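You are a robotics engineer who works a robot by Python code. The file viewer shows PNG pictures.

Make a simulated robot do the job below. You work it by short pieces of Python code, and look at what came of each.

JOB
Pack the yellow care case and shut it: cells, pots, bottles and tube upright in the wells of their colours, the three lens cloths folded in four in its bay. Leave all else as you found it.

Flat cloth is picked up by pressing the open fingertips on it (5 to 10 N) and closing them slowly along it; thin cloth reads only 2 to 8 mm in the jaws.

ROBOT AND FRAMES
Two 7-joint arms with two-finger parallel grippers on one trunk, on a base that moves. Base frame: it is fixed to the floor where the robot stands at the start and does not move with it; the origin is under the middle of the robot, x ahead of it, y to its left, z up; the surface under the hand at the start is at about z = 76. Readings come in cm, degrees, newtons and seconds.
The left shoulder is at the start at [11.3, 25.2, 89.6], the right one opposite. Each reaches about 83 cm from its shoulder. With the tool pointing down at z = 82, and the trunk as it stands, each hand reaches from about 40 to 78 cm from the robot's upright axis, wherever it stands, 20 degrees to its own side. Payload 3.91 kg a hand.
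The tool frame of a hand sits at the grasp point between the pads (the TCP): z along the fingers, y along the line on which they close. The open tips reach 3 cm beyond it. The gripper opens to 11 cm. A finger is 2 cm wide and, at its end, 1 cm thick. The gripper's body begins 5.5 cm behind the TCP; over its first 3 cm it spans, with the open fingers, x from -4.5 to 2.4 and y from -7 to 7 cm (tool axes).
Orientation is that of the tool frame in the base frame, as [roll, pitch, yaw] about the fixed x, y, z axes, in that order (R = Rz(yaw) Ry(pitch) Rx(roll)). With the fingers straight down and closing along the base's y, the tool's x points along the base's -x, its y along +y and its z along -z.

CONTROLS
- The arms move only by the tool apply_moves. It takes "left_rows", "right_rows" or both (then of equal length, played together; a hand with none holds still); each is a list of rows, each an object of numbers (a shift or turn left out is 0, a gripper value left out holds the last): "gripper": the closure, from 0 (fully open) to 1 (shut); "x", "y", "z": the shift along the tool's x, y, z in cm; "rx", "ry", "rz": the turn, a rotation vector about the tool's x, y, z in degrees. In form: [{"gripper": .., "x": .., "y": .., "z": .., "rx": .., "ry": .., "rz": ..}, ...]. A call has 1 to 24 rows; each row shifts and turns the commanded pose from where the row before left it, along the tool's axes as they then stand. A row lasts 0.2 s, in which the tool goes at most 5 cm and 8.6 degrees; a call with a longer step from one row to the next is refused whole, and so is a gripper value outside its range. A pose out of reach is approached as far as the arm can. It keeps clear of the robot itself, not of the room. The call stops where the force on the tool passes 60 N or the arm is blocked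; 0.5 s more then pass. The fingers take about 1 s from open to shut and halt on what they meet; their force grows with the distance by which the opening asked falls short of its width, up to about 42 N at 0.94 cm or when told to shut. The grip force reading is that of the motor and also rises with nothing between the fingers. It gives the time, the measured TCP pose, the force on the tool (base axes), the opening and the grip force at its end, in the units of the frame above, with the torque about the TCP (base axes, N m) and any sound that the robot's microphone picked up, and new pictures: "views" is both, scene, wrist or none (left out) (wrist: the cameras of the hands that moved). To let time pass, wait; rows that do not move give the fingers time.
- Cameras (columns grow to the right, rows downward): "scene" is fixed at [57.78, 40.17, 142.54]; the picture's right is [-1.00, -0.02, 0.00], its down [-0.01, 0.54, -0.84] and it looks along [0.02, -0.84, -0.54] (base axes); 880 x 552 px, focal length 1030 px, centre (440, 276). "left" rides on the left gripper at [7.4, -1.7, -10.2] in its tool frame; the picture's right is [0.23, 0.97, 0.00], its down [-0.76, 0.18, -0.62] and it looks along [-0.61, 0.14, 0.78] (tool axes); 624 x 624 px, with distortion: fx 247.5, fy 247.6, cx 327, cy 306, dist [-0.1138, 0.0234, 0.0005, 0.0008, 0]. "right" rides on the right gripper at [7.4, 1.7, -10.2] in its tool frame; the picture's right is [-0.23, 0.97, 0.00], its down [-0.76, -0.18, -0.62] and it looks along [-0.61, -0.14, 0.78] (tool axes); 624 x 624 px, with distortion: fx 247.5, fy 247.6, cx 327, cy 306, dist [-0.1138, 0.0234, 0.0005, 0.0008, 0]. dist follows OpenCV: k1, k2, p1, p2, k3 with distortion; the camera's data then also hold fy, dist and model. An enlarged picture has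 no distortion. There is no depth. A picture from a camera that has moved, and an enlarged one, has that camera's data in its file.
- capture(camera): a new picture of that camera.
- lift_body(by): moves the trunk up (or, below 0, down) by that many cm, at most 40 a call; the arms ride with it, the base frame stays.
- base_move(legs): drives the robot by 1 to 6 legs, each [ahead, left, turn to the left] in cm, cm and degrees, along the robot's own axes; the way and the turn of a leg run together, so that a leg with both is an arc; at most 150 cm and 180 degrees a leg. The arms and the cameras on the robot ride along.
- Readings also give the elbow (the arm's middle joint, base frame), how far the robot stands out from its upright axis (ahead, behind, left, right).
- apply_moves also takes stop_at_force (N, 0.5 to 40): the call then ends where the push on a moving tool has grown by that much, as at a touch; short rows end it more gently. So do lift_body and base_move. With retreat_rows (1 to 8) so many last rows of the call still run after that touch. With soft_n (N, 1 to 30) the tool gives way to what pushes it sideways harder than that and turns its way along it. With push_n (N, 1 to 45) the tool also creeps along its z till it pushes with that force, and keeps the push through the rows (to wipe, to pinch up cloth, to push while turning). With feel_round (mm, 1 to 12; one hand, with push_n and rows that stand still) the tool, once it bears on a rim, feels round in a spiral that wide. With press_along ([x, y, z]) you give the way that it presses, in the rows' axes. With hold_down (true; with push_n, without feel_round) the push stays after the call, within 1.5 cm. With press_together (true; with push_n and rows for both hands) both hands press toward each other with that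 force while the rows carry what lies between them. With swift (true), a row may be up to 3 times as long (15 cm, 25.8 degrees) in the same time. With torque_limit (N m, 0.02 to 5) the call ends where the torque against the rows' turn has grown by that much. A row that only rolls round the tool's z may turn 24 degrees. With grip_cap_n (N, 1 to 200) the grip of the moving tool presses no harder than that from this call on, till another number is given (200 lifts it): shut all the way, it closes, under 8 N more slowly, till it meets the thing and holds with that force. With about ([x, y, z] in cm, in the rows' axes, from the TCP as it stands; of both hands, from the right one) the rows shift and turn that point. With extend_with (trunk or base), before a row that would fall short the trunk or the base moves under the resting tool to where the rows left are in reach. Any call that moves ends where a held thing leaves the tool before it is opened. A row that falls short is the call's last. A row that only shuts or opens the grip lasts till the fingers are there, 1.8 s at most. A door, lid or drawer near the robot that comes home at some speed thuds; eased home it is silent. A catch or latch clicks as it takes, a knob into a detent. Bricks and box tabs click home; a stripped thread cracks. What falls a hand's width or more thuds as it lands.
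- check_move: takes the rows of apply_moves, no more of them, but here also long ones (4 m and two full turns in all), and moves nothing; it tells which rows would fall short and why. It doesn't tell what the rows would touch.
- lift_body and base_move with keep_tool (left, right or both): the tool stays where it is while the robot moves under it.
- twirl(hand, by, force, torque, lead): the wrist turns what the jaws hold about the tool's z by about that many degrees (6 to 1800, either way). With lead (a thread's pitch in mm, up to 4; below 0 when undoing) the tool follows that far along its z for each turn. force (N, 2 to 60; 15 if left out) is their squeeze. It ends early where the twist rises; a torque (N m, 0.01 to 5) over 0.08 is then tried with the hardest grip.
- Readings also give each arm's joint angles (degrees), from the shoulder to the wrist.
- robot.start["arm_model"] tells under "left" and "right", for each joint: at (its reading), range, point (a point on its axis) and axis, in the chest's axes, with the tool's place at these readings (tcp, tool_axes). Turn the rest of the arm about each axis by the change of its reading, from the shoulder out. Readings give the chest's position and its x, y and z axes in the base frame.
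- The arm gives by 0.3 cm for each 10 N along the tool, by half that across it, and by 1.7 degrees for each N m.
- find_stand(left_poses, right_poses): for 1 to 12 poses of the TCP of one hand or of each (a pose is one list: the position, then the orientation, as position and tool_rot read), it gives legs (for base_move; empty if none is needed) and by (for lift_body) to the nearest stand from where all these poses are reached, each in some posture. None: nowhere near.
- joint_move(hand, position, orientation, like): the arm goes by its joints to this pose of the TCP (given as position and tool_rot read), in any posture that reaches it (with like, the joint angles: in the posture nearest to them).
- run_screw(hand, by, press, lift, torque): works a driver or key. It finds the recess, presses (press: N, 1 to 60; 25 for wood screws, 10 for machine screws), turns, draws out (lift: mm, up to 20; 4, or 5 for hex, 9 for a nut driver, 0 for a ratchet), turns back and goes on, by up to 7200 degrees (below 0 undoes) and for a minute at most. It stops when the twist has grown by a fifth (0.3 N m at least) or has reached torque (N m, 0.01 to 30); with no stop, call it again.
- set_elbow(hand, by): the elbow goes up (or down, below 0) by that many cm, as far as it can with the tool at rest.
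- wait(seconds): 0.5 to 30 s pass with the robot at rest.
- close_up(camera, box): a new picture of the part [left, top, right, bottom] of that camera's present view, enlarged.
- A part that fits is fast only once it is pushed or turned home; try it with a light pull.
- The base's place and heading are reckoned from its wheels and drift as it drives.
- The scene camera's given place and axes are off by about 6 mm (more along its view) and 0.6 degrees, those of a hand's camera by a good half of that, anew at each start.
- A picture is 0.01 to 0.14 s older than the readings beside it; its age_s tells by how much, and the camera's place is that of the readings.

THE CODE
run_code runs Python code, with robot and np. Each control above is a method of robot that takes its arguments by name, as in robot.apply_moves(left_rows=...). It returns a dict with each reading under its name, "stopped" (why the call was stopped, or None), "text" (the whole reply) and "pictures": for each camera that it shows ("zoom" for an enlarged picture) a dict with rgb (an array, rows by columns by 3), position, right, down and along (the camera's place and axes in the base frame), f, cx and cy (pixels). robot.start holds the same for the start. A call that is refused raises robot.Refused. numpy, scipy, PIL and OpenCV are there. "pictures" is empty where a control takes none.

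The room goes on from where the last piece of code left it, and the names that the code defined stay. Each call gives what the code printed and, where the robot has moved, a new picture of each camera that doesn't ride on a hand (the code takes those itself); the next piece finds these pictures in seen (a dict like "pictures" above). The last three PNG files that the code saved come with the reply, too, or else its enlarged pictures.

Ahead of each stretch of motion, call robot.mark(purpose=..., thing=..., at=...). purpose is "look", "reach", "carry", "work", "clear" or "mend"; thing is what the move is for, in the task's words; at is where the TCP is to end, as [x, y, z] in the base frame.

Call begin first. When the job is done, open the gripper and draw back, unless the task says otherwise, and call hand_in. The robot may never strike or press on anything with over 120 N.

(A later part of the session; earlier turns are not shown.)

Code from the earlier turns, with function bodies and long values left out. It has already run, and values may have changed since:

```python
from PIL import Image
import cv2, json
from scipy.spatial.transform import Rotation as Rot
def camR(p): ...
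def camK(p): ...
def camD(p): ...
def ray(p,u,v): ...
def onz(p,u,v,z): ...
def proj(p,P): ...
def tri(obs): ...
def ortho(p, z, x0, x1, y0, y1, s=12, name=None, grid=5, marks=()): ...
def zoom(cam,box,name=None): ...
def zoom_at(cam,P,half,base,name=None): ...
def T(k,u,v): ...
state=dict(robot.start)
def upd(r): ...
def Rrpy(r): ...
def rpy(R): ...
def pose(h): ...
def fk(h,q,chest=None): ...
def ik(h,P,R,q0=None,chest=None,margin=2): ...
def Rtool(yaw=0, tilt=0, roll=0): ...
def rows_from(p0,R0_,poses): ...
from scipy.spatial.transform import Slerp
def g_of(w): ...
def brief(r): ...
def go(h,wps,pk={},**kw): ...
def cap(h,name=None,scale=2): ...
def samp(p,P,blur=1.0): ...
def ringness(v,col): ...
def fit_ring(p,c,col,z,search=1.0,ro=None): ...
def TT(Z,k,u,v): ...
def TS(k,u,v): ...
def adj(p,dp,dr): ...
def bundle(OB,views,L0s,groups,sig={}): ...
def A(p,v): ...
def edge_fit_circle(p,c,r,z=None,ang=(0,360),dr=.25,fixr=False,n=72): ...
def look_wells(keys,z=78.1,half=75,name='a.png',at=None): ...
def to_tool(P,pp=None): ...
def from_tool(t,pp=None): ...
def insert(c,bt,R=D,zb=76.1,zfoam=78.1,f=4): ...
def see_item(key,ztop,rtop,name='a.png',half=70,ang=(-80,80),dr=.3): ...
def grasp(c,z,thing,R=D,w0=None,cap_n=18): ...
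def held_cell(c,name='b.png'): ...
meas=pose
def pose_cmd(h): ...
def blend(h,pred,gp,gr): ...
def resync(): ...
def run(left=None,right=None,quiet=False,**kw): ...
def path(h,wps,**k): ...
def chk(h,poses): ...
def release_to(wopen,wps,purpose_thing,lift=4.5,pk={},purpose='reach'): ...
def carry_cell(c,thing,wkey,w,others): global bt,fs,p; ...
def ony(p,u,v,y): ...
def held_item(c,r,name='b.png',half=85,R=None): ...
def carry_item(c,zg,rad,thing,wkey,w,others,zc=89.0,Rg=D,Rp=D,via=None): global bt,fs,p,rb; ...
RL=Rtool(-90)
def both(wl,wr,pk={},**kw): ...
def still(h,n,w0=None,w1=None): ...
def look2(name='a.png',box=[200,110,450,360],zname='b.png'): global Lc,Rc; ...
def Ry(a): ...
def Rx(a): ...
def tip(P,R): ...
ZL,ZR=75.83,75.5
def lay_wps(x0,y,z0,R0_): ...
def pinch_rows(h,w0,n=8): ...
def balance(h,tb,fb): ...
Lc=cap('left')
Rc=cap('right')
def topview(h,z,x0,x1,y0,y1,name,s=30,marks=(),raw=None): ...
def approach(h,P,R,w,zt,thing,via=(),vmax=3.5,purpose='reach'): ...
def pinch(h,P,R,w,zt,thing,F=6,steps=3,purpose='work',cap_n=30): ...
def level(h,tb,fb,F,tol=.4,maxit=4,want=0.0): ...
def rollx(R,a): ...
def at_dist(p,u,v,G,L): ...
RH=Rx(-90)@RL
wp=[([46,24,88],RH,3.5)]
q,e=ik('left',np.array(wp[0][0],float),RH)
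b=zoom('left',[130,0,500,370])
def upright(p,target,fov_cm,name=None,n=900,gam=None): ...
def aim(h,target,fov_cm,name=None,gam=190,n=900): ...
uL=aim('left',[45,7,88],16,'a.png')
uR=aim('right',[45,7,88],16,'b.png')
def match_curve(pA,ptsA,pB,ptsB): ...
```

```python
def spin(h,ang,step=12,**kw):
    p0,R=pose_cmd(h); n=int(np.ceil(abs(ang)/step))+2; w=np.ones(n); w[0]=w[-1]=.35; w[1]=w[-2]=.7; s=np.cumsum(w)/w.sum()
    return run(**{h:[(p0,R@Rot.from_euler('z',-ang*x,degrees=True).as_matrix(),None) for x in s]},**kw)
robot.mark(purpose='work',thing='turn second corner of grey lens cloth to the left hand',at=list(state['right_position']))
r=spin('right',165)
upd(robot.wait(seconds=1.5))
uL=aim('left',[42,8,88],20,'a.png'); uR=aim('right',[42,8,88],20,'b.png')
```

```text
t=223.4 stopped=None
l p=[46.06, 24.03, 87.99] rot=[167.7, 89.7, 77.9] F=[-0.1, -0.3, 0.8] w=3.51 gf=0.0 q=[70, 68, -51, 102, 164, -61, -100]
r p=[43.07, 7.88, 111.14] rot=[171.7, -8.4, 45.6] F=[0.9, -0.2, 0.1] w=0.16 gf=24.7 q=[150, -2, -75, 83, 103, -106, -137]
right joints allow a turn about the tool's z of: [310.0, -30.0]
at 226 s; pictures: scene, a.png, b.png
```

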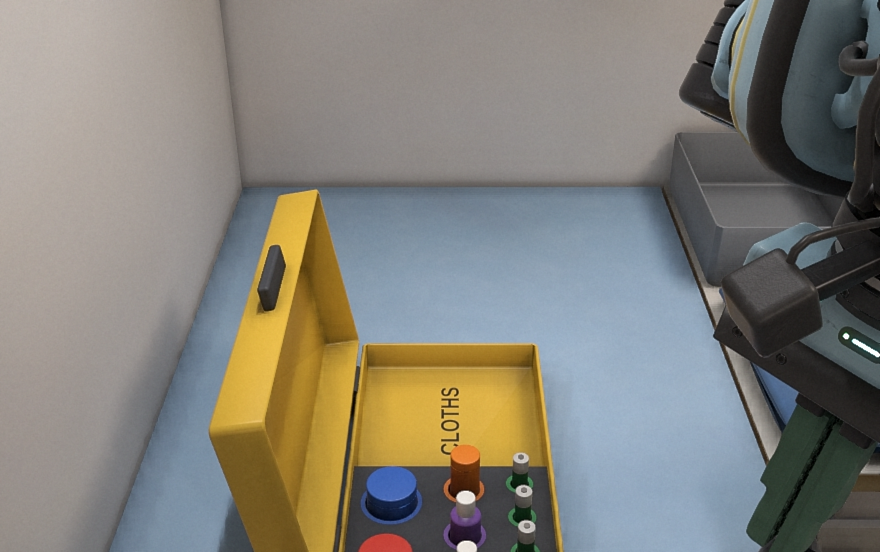

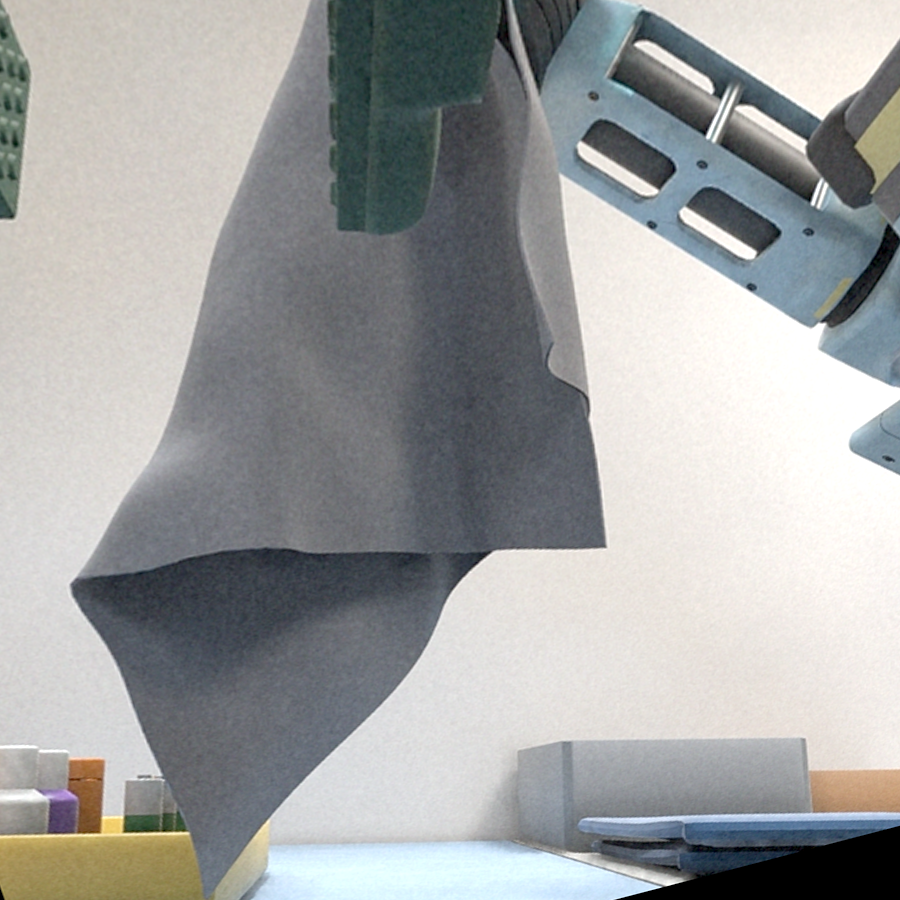

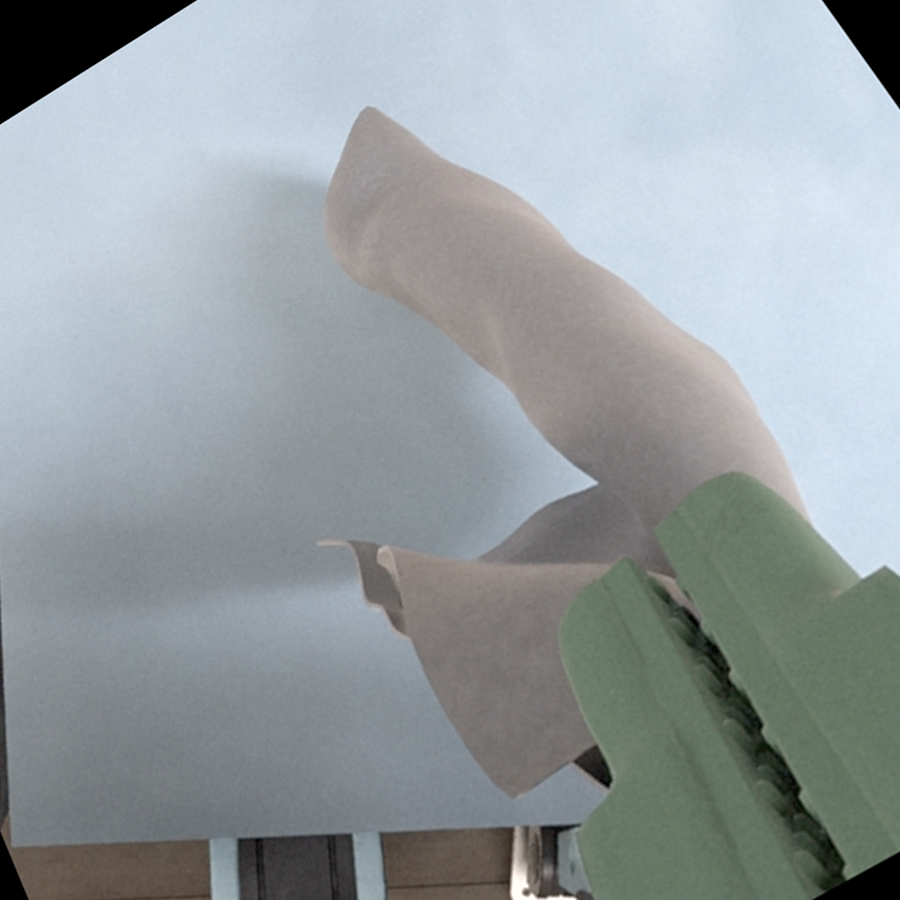

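```python
print(tri([(uL,550,345),(uR,318,544)]),tri([(uL,606,547),(uR,318,544)]))
p0,R=meas('right'); G=p0+3*R[:,2]; print(G,uR['position'])
for L in(19,20,21,22,23): print(L,np.round(at_dist(uR,318,544,G,L),1),np.round(proj(uL,at_dist(uR,318,544,G,L))))
uL2=aim('left',[39.8,11,89],8,'a.png'); uR2=aim('right',[39.8,11,89],8,'b.png')
```

```text
(array([40.22835981, 10.9896146 , 89.41716007]), [0.01, 0.01]) (array([39.26811289, 10.90113721, 85.26275249]), [0.08, 0.08])
[ 43.69283782   7.90206245 108.19328682] [ 47.33  11.82 122.41]
19 [40.3 11.  89.8] [[545. 329.]]
20 [40.1 11.  88.8] [[556. 376.]]
21 [39.9 10.9 87.8] [[568. 424.]]
22 [39.7 10.9 86.8] [[579. 472.]]
23 [39.5 10.9 85.8] [[591. 522.]]
at 226 s; pictures: a.png, b.png
```

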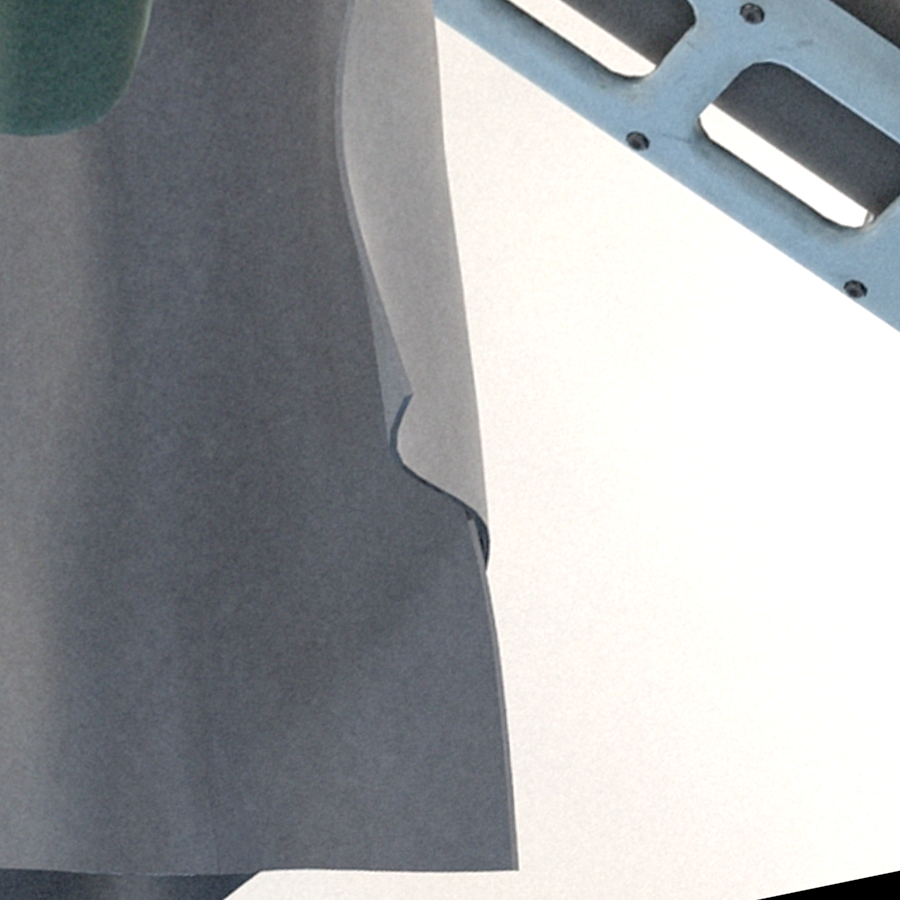

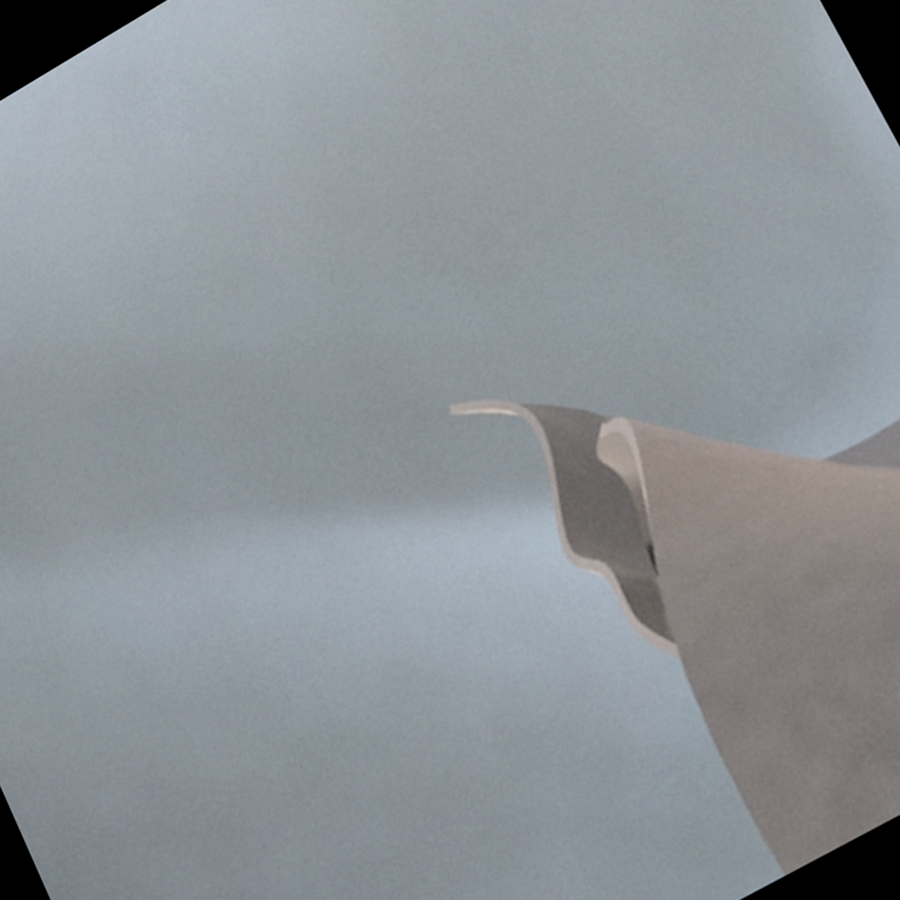

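```python
match_curve(uL2,[(410,395),(385,330),(360,250),(342,150),(345,50)],uR2,[(450,410),(500,406),(530,412),(548,450),(558,520),(572,557),(605,570),(635,620),(672,650)])
Pt=np.array([40.3,12.3,90.3])
wp=[(tip(Pt+[0,4,0],RH),RH,3.5),(tip(Pt,RH),RH,3.5)]
print(chk('left',wp))
robot.mark(purpose='reach',thing='second corner of grey lens cloth',at=list(tip(Pt-[0,3.5,0],RH)))
r=go('left',wp,pk=dict(vmax=2.5,rnd=2))
uL2=aim('left',[40.2,11,89.5],10,'a.png'); uR2=aim('right',[40.2,11,89.5],12,'b.png')
```

```text
(410, 395) [545. 444.] [40.  10.2 89.8] [0.0, 0.0]
(385, 330) [450. 410.] [40.4 11.  90.1] [0.0, 0.0]
(360, 250) [476. 408.] [40.6 10.8 90.9] [0.0, 0.0]
(342, 150) [466. 409.] [40.8 10.9 91.9] [0.0, 0.0]
(345, 50) [549. 457.] [40.7 10.3 93.2] [0.0, 0.0]
every row is in reach
t=227.9 stopped=None
l p=[40.3, 15.26, 90.32] rot=[-174.2, 89.8, 96.0] F=[-0.2, -0.8, 1.1] w=3.51 gf=0.0 q=[53, 61, -33, 122, 146, -46, -82]
r p=[43.08, 7.93, 111.13] rot=[171.7, -8.5, 45.5] F=[0.9, 0.2, -0.2] w=0.16 gf=24.2 q=[150, -2, -75, 83, 103, -106, -137]
left joints allow a turn about the tool's z of: [120.0, -270.0]
at 228 s; pictures: scene, a.png, b.png
```

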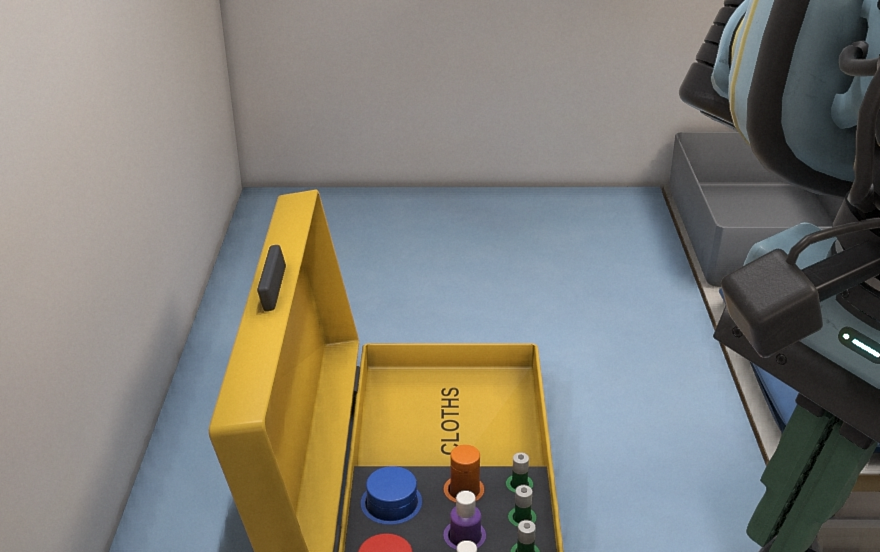

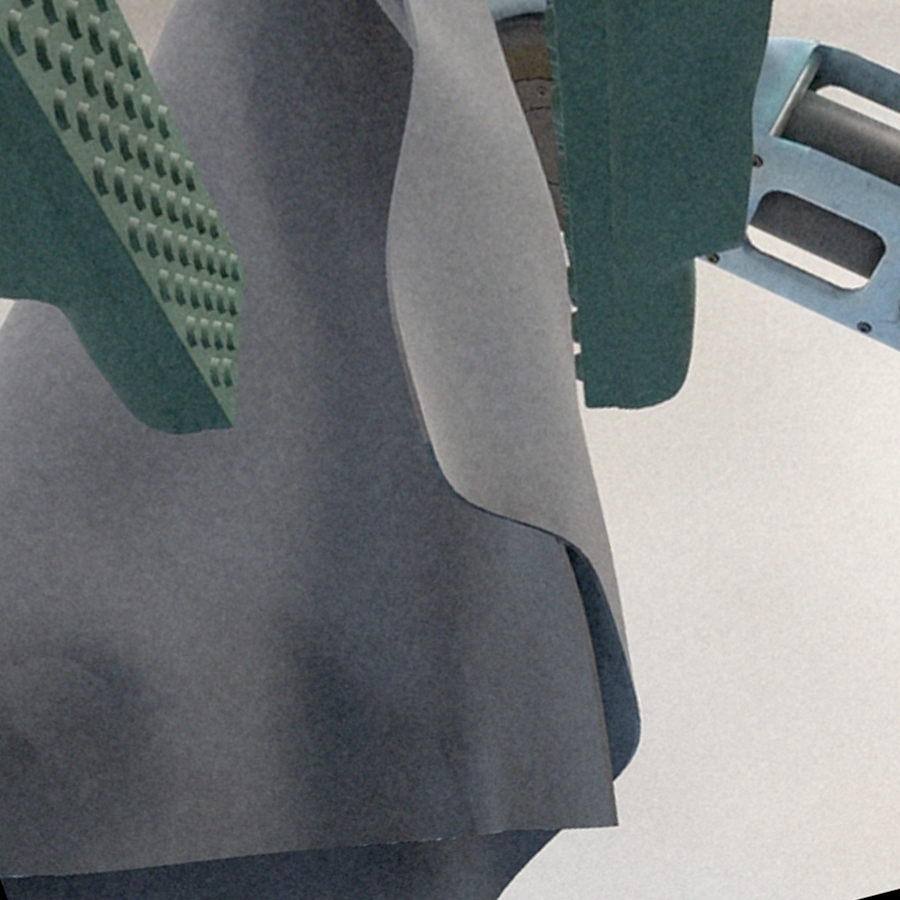

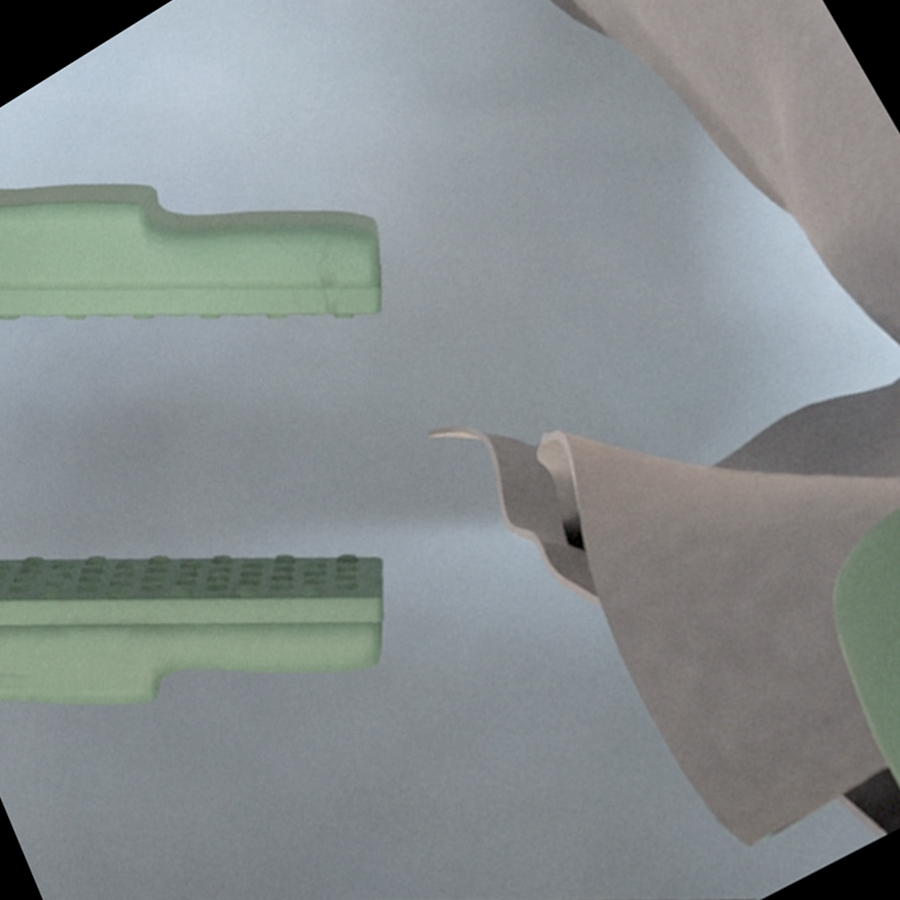

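```python
p0,R=pose_cmd('left'); P=p0+[-.2,-2.9,-.1]
r=run(left=path('left',[(P,R,None)],vmax=1.2)+[(P,R,1.0)],grip_cap_n=30)
uL2=aim('left',[40.2,10,89.5],12,'a.png'); uR2=aim('right',[40.2,10,89.5],12,'b.png')
```

```text
t=230.5 stopped=None
l p=[40.11, 12.4, 90.22] rot=[176.4, 89.7, 86.6] F=[0.1, -0.4, 1.1] w=0.18 gf=39.0 q=[56, 58, -37, 124, 140, -43, -78]
r p=[43.08, 7.92, 111.14] rot=[171.8, -8.5, 45.4] F=[0.5, -0.4, -0.1] w=0.16 gf=24.8 q=[150, -2, -75, 83, 103, -106, -137]
left joints allow a turn about the tool's z of: [120.0, -270.0]
at 232 s; pictures: scene, a.png, b.png
```

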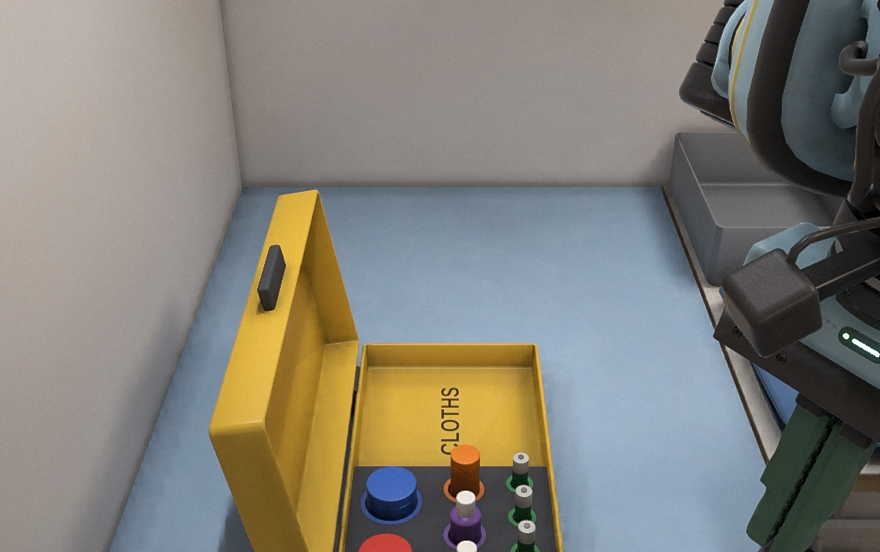

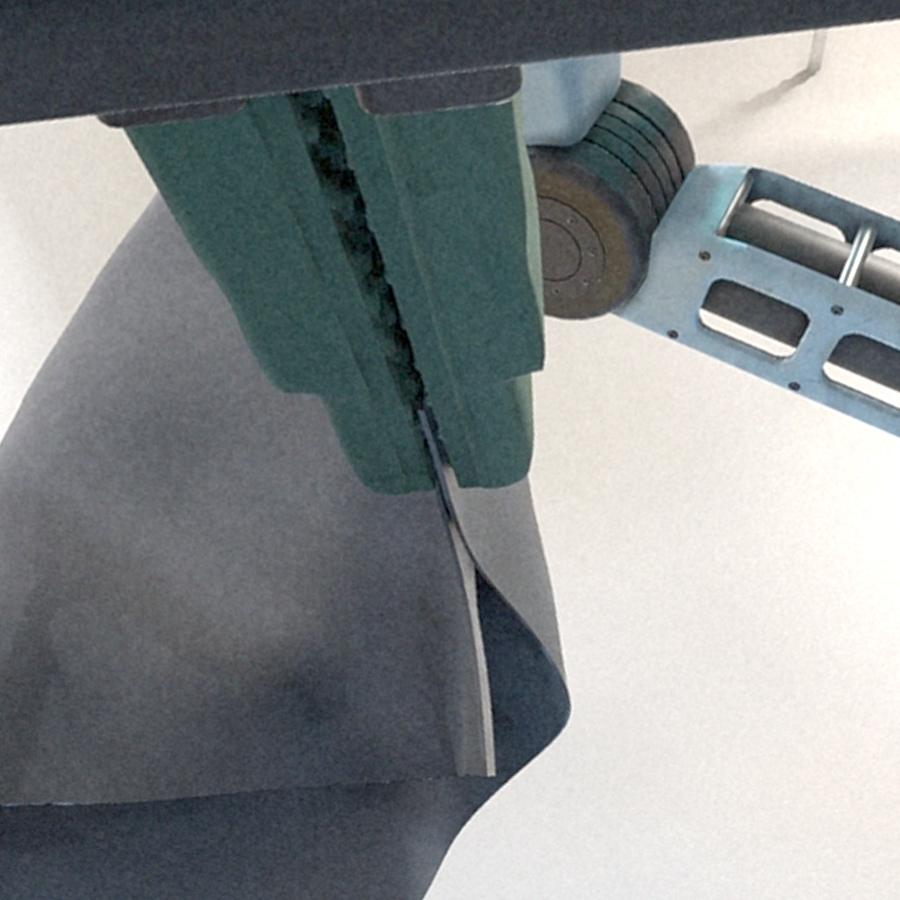

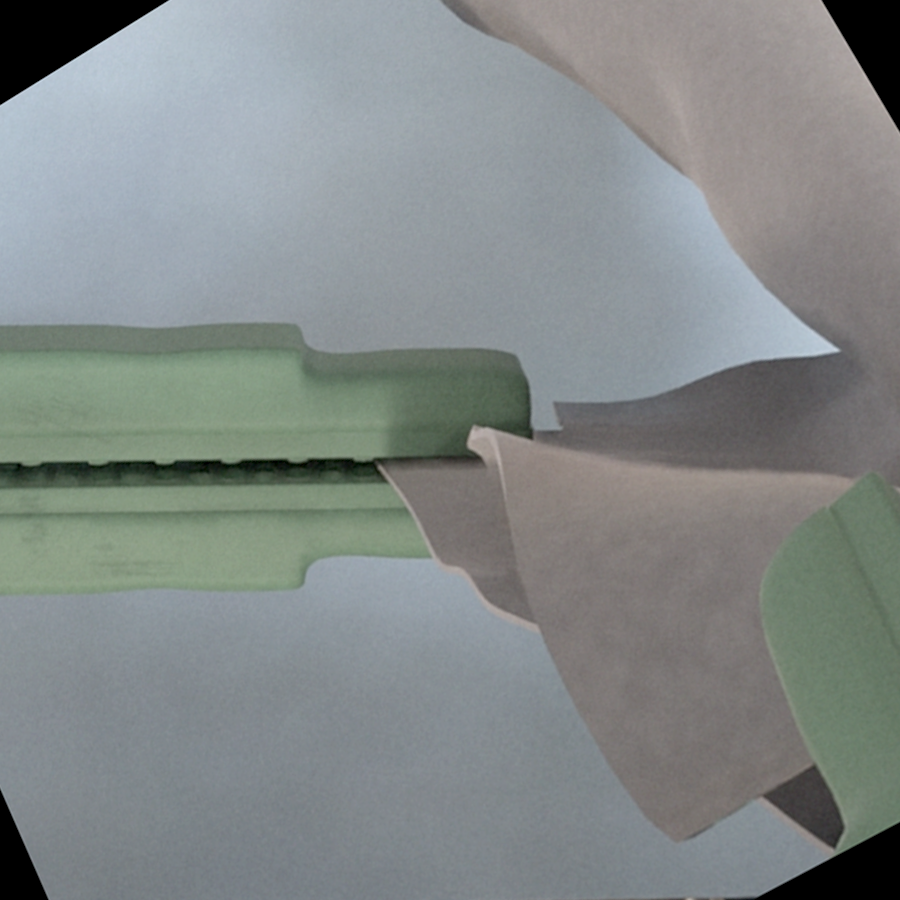

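```python
uL3=aim('left',[40.1,9.8,89.3],4.5,'a.png'); uR3=aim('right',[40.1,9.3,89.5],6,'b.png')
print(tri([(uL2,495,775),(uR2,555,403)]))
```

```text
(array([39.96204163,  8.20966776, 85.58742056]), [0.09, 0.09])
at 232 s; pictures: a.png, b.png
```

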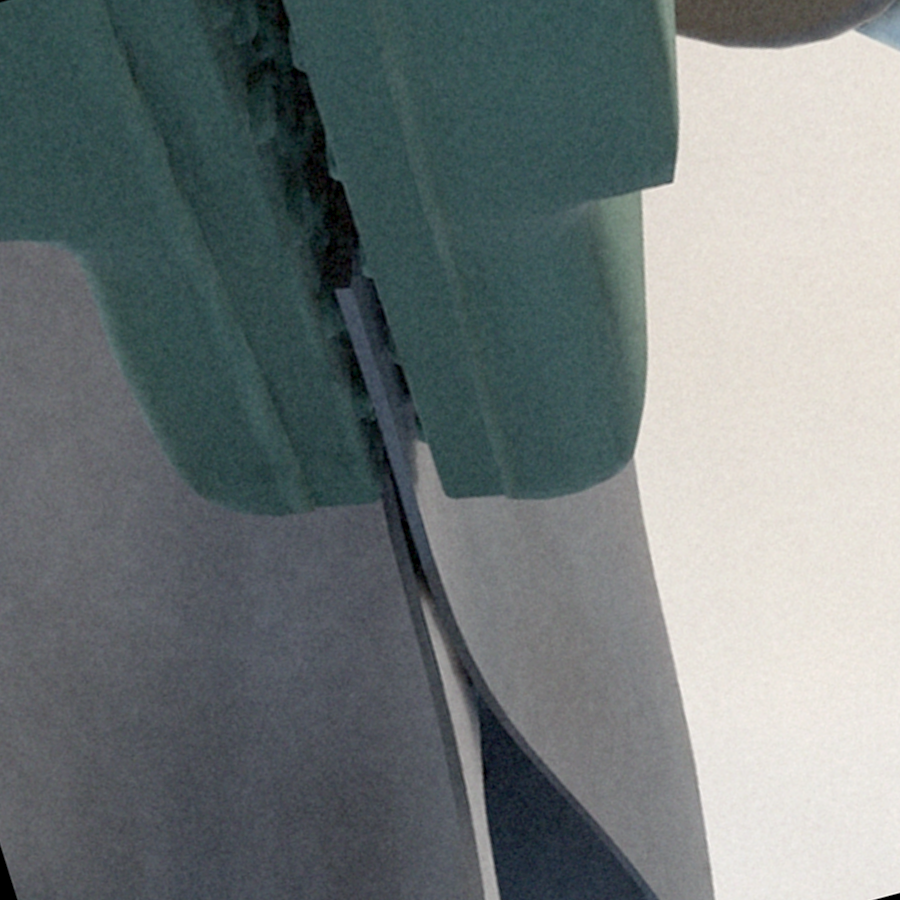

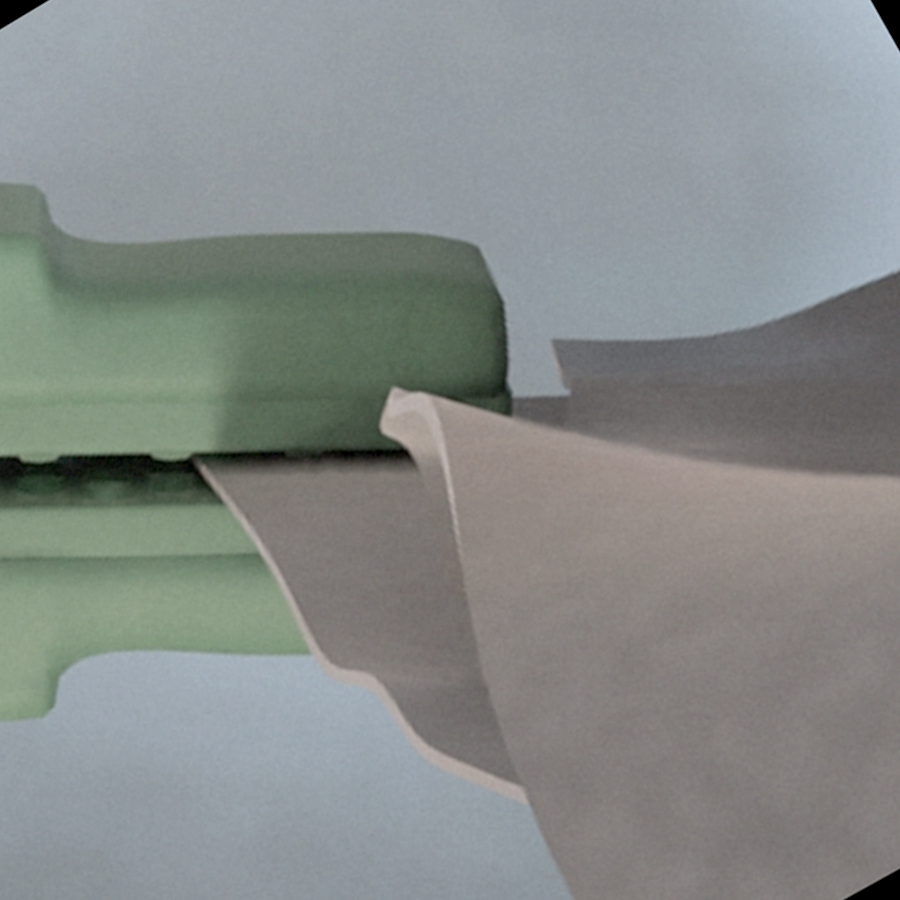

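```python
RLo=Ry(-15)@RL; RRo=Ry(-15)@Rtool(85)
def tips(h): p0,R=pose_cmd(h); return p0+3*R[:,2]
def spread_rows(tl,Rl,tr,Rr,n,spin_first=None):
    out={}
    for h,T_,Rt in(('left',tl,Rl),('right',tr,Rr)):
        t0=tips(h); _,R0_=pose_cmd(h); w=np.ones(n); w[0]=w[-1]=.35; w[1]=w[-2]=.75; s=np.cumsum(w)/w.sum()
        sl=Slerp([0,1],Rot.from_matrix([R0_,Rt])); rows=[]
        for x in np.minimum(s,1):
            Rn=sl(x).as_matrix(); rows.append((tip(t0+x*(np.array(T_)-t0),Rn),Rn,None))
        out[h]=rows
    return out
SP=spread_rows([54.5,14.6,103.5],RLo,[54.5,-3.6,103.5],RRo,20)
for h in SP: print(chk(h,SP[h]), max(np.linalg.norm([r_['rx'],r_['ry'],r_['rz']]) for r_ in rows_from(*pose_cmd(h),SP[h])))
robot.mark(purpose='work',thing='spread grey lens cloth',at=list(SP['left'][-1][0]))
r=run(left=SP['left'][:9],right=SP['right'][:9])
look2(box=[150,60,500,410]);
```

```text
left hand would fall short: row 18, 19, 20 (row 18: the arm would meet the other arm; short by 1.1 cm and 5.0 degrees; the last pose is in reach with the trunk moved by 5.0 cm; with extend_with the robot looks for a place from which the rows are in reach) 4.990851194014315
every row is in reach 7.696567238056955
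t=233.9 stopped=None
l p=[46.18, 14.04, 98.0] rot=[170.0, 49.6, 85.5] F=[0.2, -1.0, 0.7] w=0.18 gf=25.2 q=[102, 57, -53, 121, 107, -64, -30]
r p=[47.83, 2.68, 108.93] rot=[-174.9, -12.3, -17.8] F=[0.7, 0.5, 0.0] w=0.16 gf=24.8 q=[149, 8, -81, 87, 102, -100, -81]
left joints allow a turn about the tool's z of: [140.0, -210.0]
right joints allow a turn about the tool's z of: [260.0, -90.0]
at 237 s; pictures: scene, a.png, b.png
```

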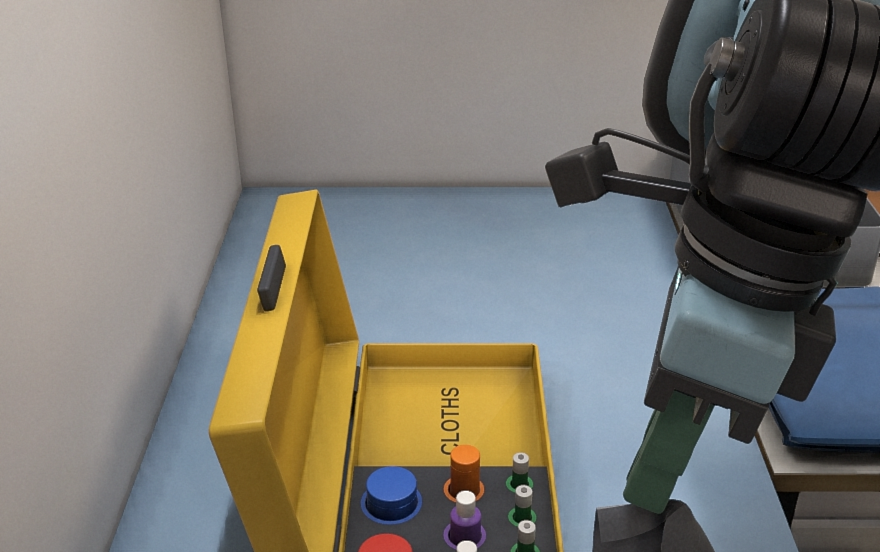

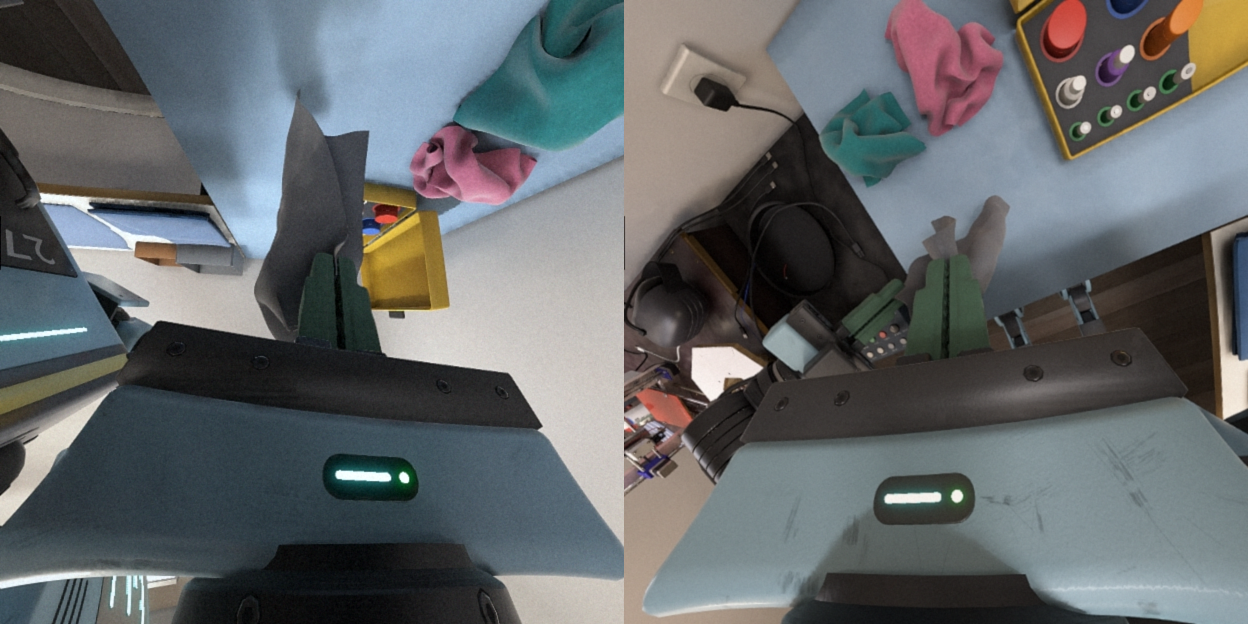

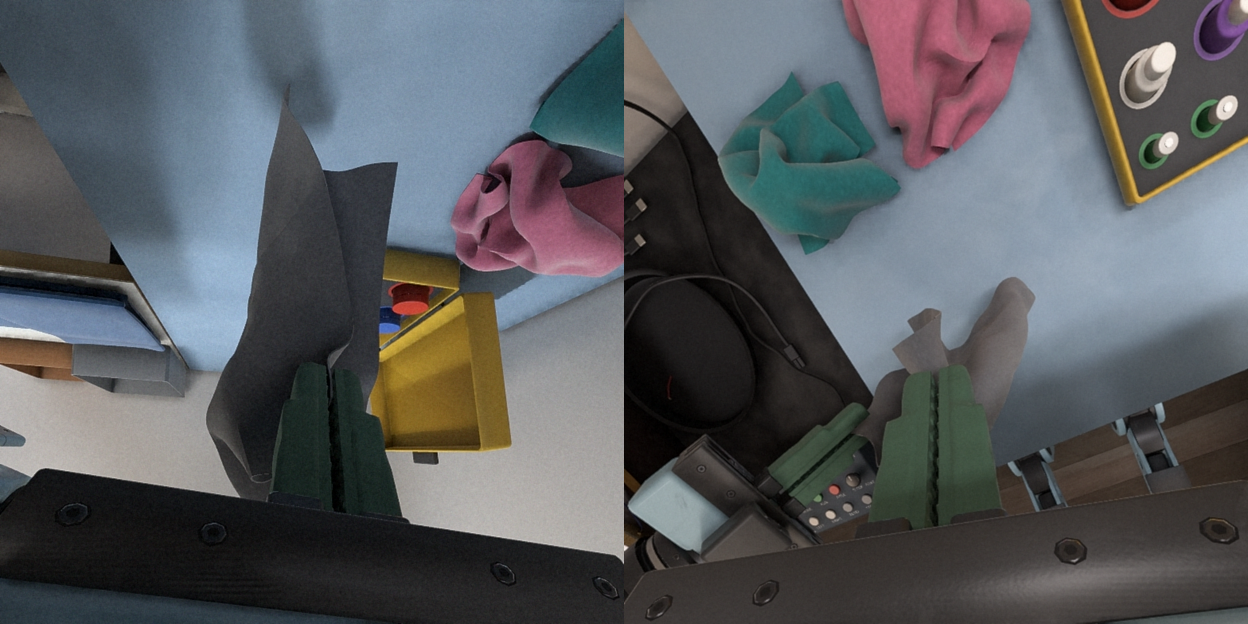

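```python
def chk2(L_,R_): 
    n=max(len(L_),len(R_)); L_=list(L_)+[L_[-1]]*(n-len(L_)); R_=list(R_)+[R_[-1]]*(n-len(R_))
    return robot.check_move(left_rows=rows_from(*pose_cmd('left'),L_),right_rows=rows_from(*pose_cmd('right'),R_))['text']
RLo=Ry(-15)@Rx(-8)@RL; RRo=Ry(-15)@Rx(8)@Rtool(85)
SP=spread_rows([54.5,14.6,103.5],RLo,[54.5,-3.4,103.5],RRo,13)
ck=chk2(SP['left'],SP['right']); print(ck)
assert 'every row' in ck
r=run(left=SP['left'],right=SP['right'])
look2(box=[150,60,500,410]);
```

```text
every row is in reach
t=239.9 stopped=None
l p=[53.78, 15.06, 106.38] rot=[164.8, 8.1, 87.8] F=[-0.3, -1.1, 0.3] w=0.18 gf=25.1 q=[132, 35, -66, 99, 92, -103, -26]
r p=[53.74, -3.89, 106.38] rot=[-165.8, 9.1, -92.7] F=[0.6, 0.3, 0.4] w=0.16 gf=24.5 q=[148, 21, -88, 91, 102, -88, -15]
left joints allow a turn about the tool's z of: [140.0, -200.0]
right joints allow a turn about the tool's z of: [190.0, -150.0]
at 242 s; pictures: scene, a.png, b.png
```

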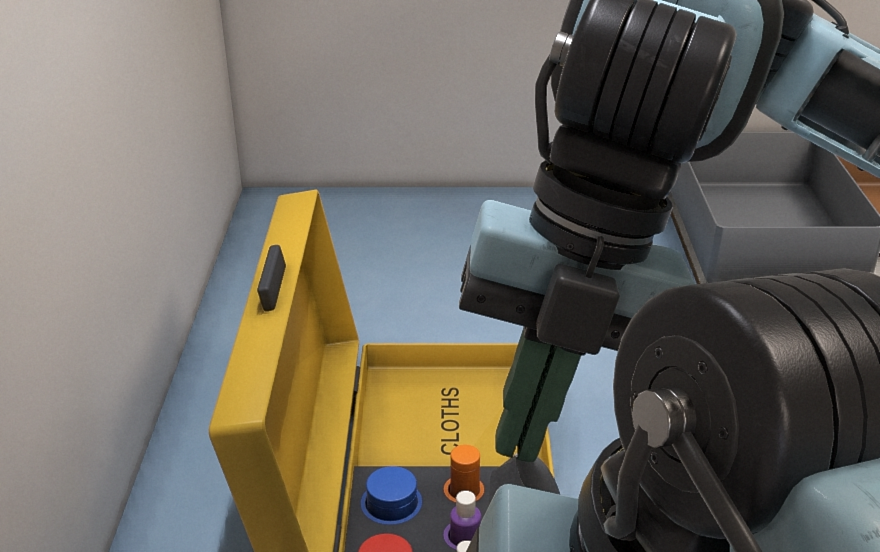

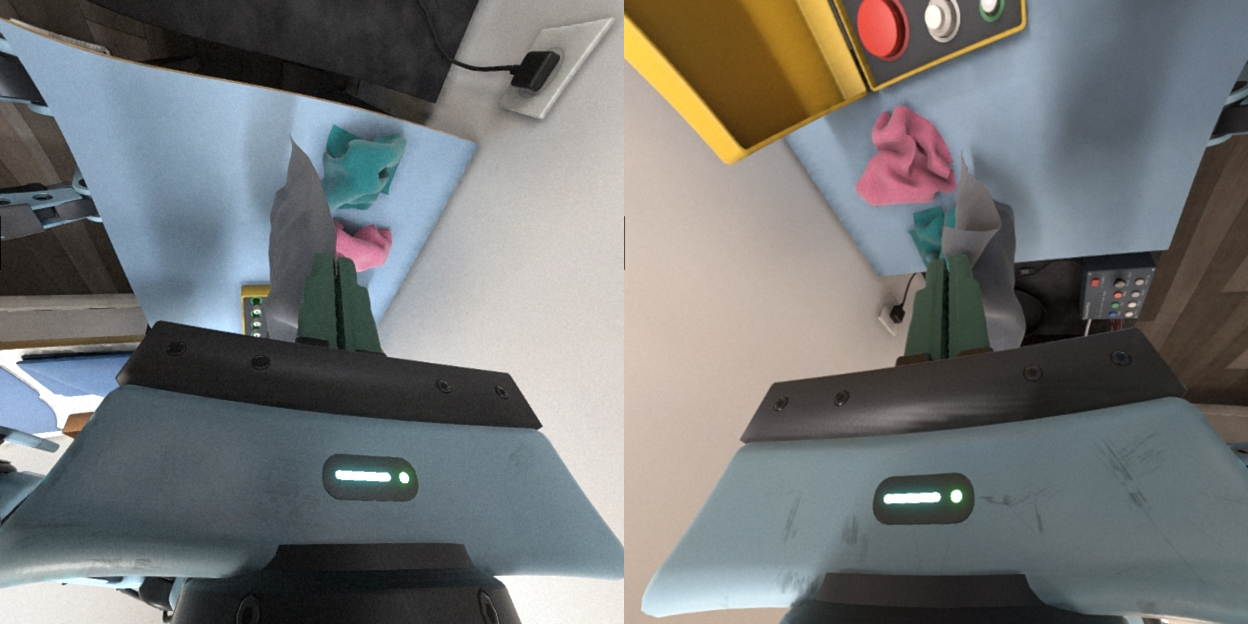

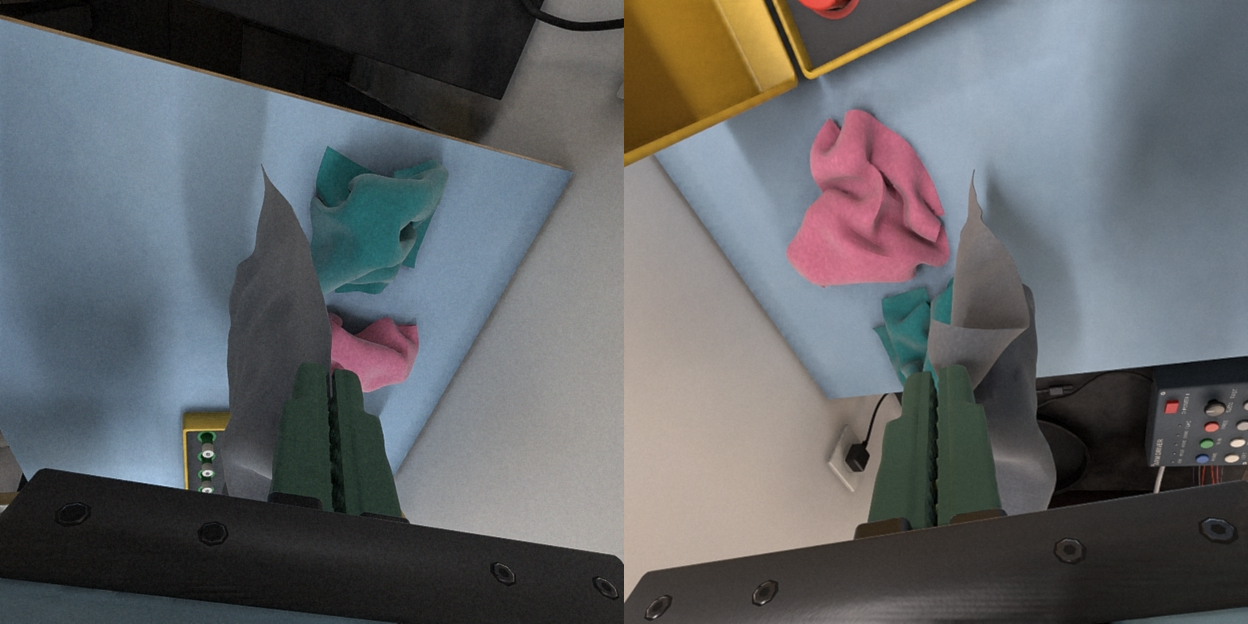

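```python
pl,Rl=pose_cmd('left'); pr,Rr=pose_cmd('right')
r=run(left=[(pl+[0,.25*(i+1),0],Rl,None) for i in range(6)],right=[(pr-[0,.35*(i+1),0],Rr,None) for i in range(6)],stop_at_force=1.5)
print(tips('left'),tips('right'))
look2(box=[150,60,500,410]);
```

```text
t=243.7 stopped=stopped in row 6 (left hand): the force on the tool changed by as much as was asked; the commanded pose now lies on the row's line, as far along as the tool got
l p=[53.75, 16.45, 106.36] rot=[164.9, 8.1, 87.7] F=[-0.1, -3.3, 0.8] w=0.18 gf=25.9 q=[132, 37, -67, 100, 93, -103, -28]
r p=[53.75, -5.83, 106.26] rot=[-165.8, 9.1, -92.6] F=[0.9, 1.5, -0.1] w=0.16 gf=25.3 q=[147, 24, -87, 93, 102, -88, -16]
left joints allow a turn about the tool's z of: [140.0, -200.0]
right joints allow a turn about the tool's z of: [190.0, -150.0]
stopped in row 6 (left hand): the force on the tool changed by as much as was asked; the commanded pose now lies on the row's line, as far along as the tool got
[ 54.51764948  16.02095181 103.49178942] [ 54.512036    -5.40804581 103.38924125]
at 245 s; pictures: scene, a.png, b.png
```

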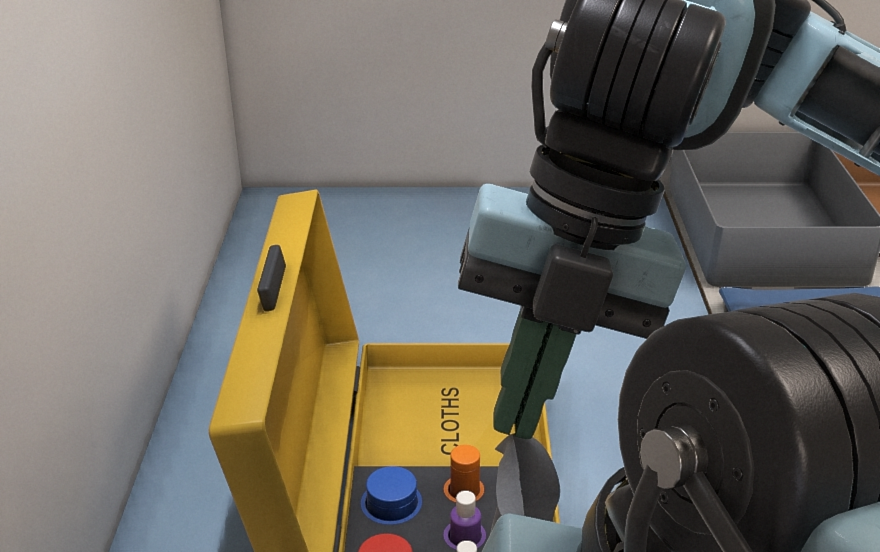

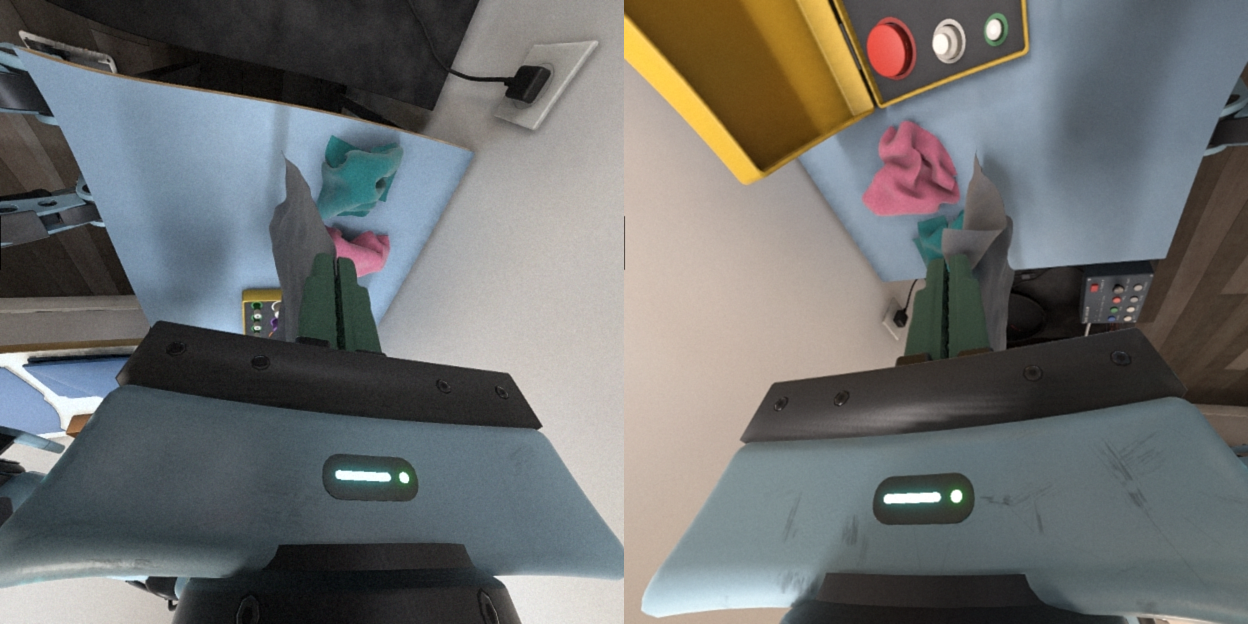

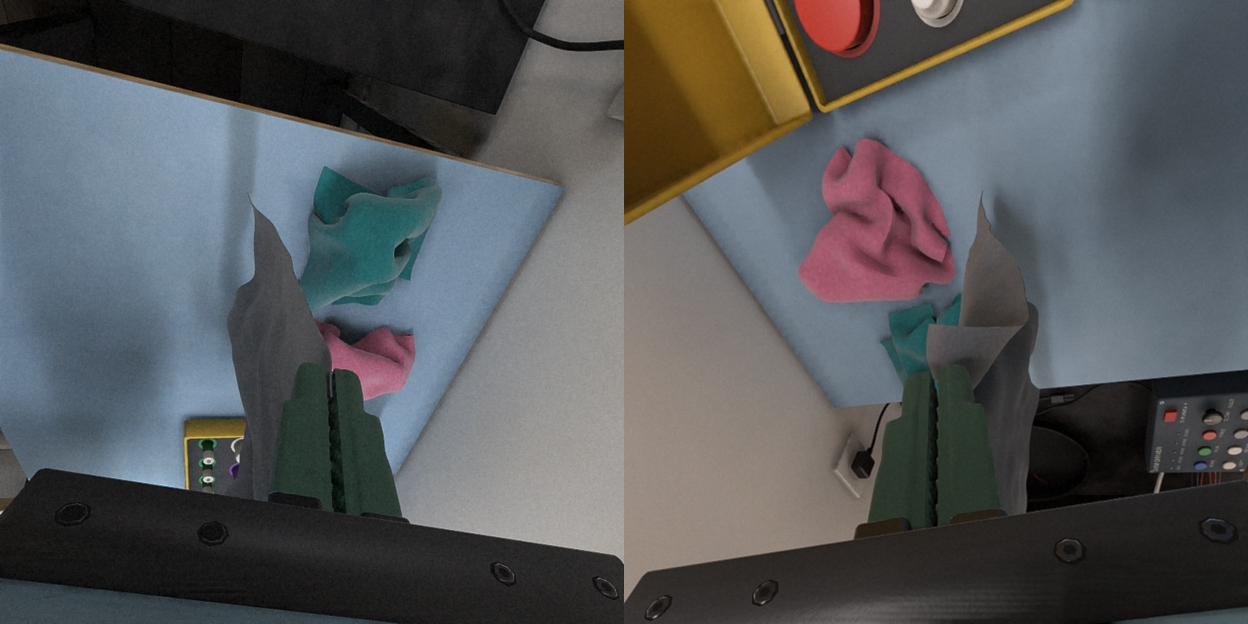

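```python
def flat_wps(y,zt,Rb,xs=56.5,xe=34.0,L=23.3,t0=-15,t1=-3):
    out=[]
    for f_,dx,dz in((0,0,L+.7),(.1,-1.8,L-2.2),(.55,(xe-xs)*.52,L*.47),(1,xe-xs,1.0)):
        Rn=Ry(t0+(t1-t0)*f_)@Rb; out.append((tip([xs+dx,y,zt+dz],Rn),Rn))
    return out
wl=flat_wps(15.3,ZL,Rx(-8)@RL); wr=flat_wps(-5.9,ZR,Rx(8)@Rtool(85))
ck=chk2(wl,wr); print(ck)
if 'every row' in ck:
    robot.mark(purpose='work',thing='lay grey lens cloth flat',at=list(wl[-1][0]))
    r=both(wl,wr,pk=dict(vmax=1.9,rnd=2))
    look2(box=None)
    ortho(Lc,75.9,25,62,-15,25,18,'b.png'); ortho(Rc,75.9,25,62,-15,25,18,'c.png')
```

```text
every row is in reach
t=249.0 stopped=None
l p=[33.84, 15.74, 79.83] rot=[176.7, 8.1, 89.5] F=[0.0, -0.7, 0.4] w=0.18 gf=25.4 q=[100, 51, -81, 142, 71, -87, -1]
r p=[33.85, -6.36, 79.53] rot=[-177.4, 8.2, -94.5] F=[1.0, 0.1, 0.8] w=0.16 gf=25.1 q=[123, 29, -104, 134, 74, -73, 22]
left joints allow a turn about the tool's z of: [170.0, -180.0]
right joints allow a turn about the tool's z of: [160.0, -200.0]
at 249 s; pictures: scene, a.png, b.png, c.png
```

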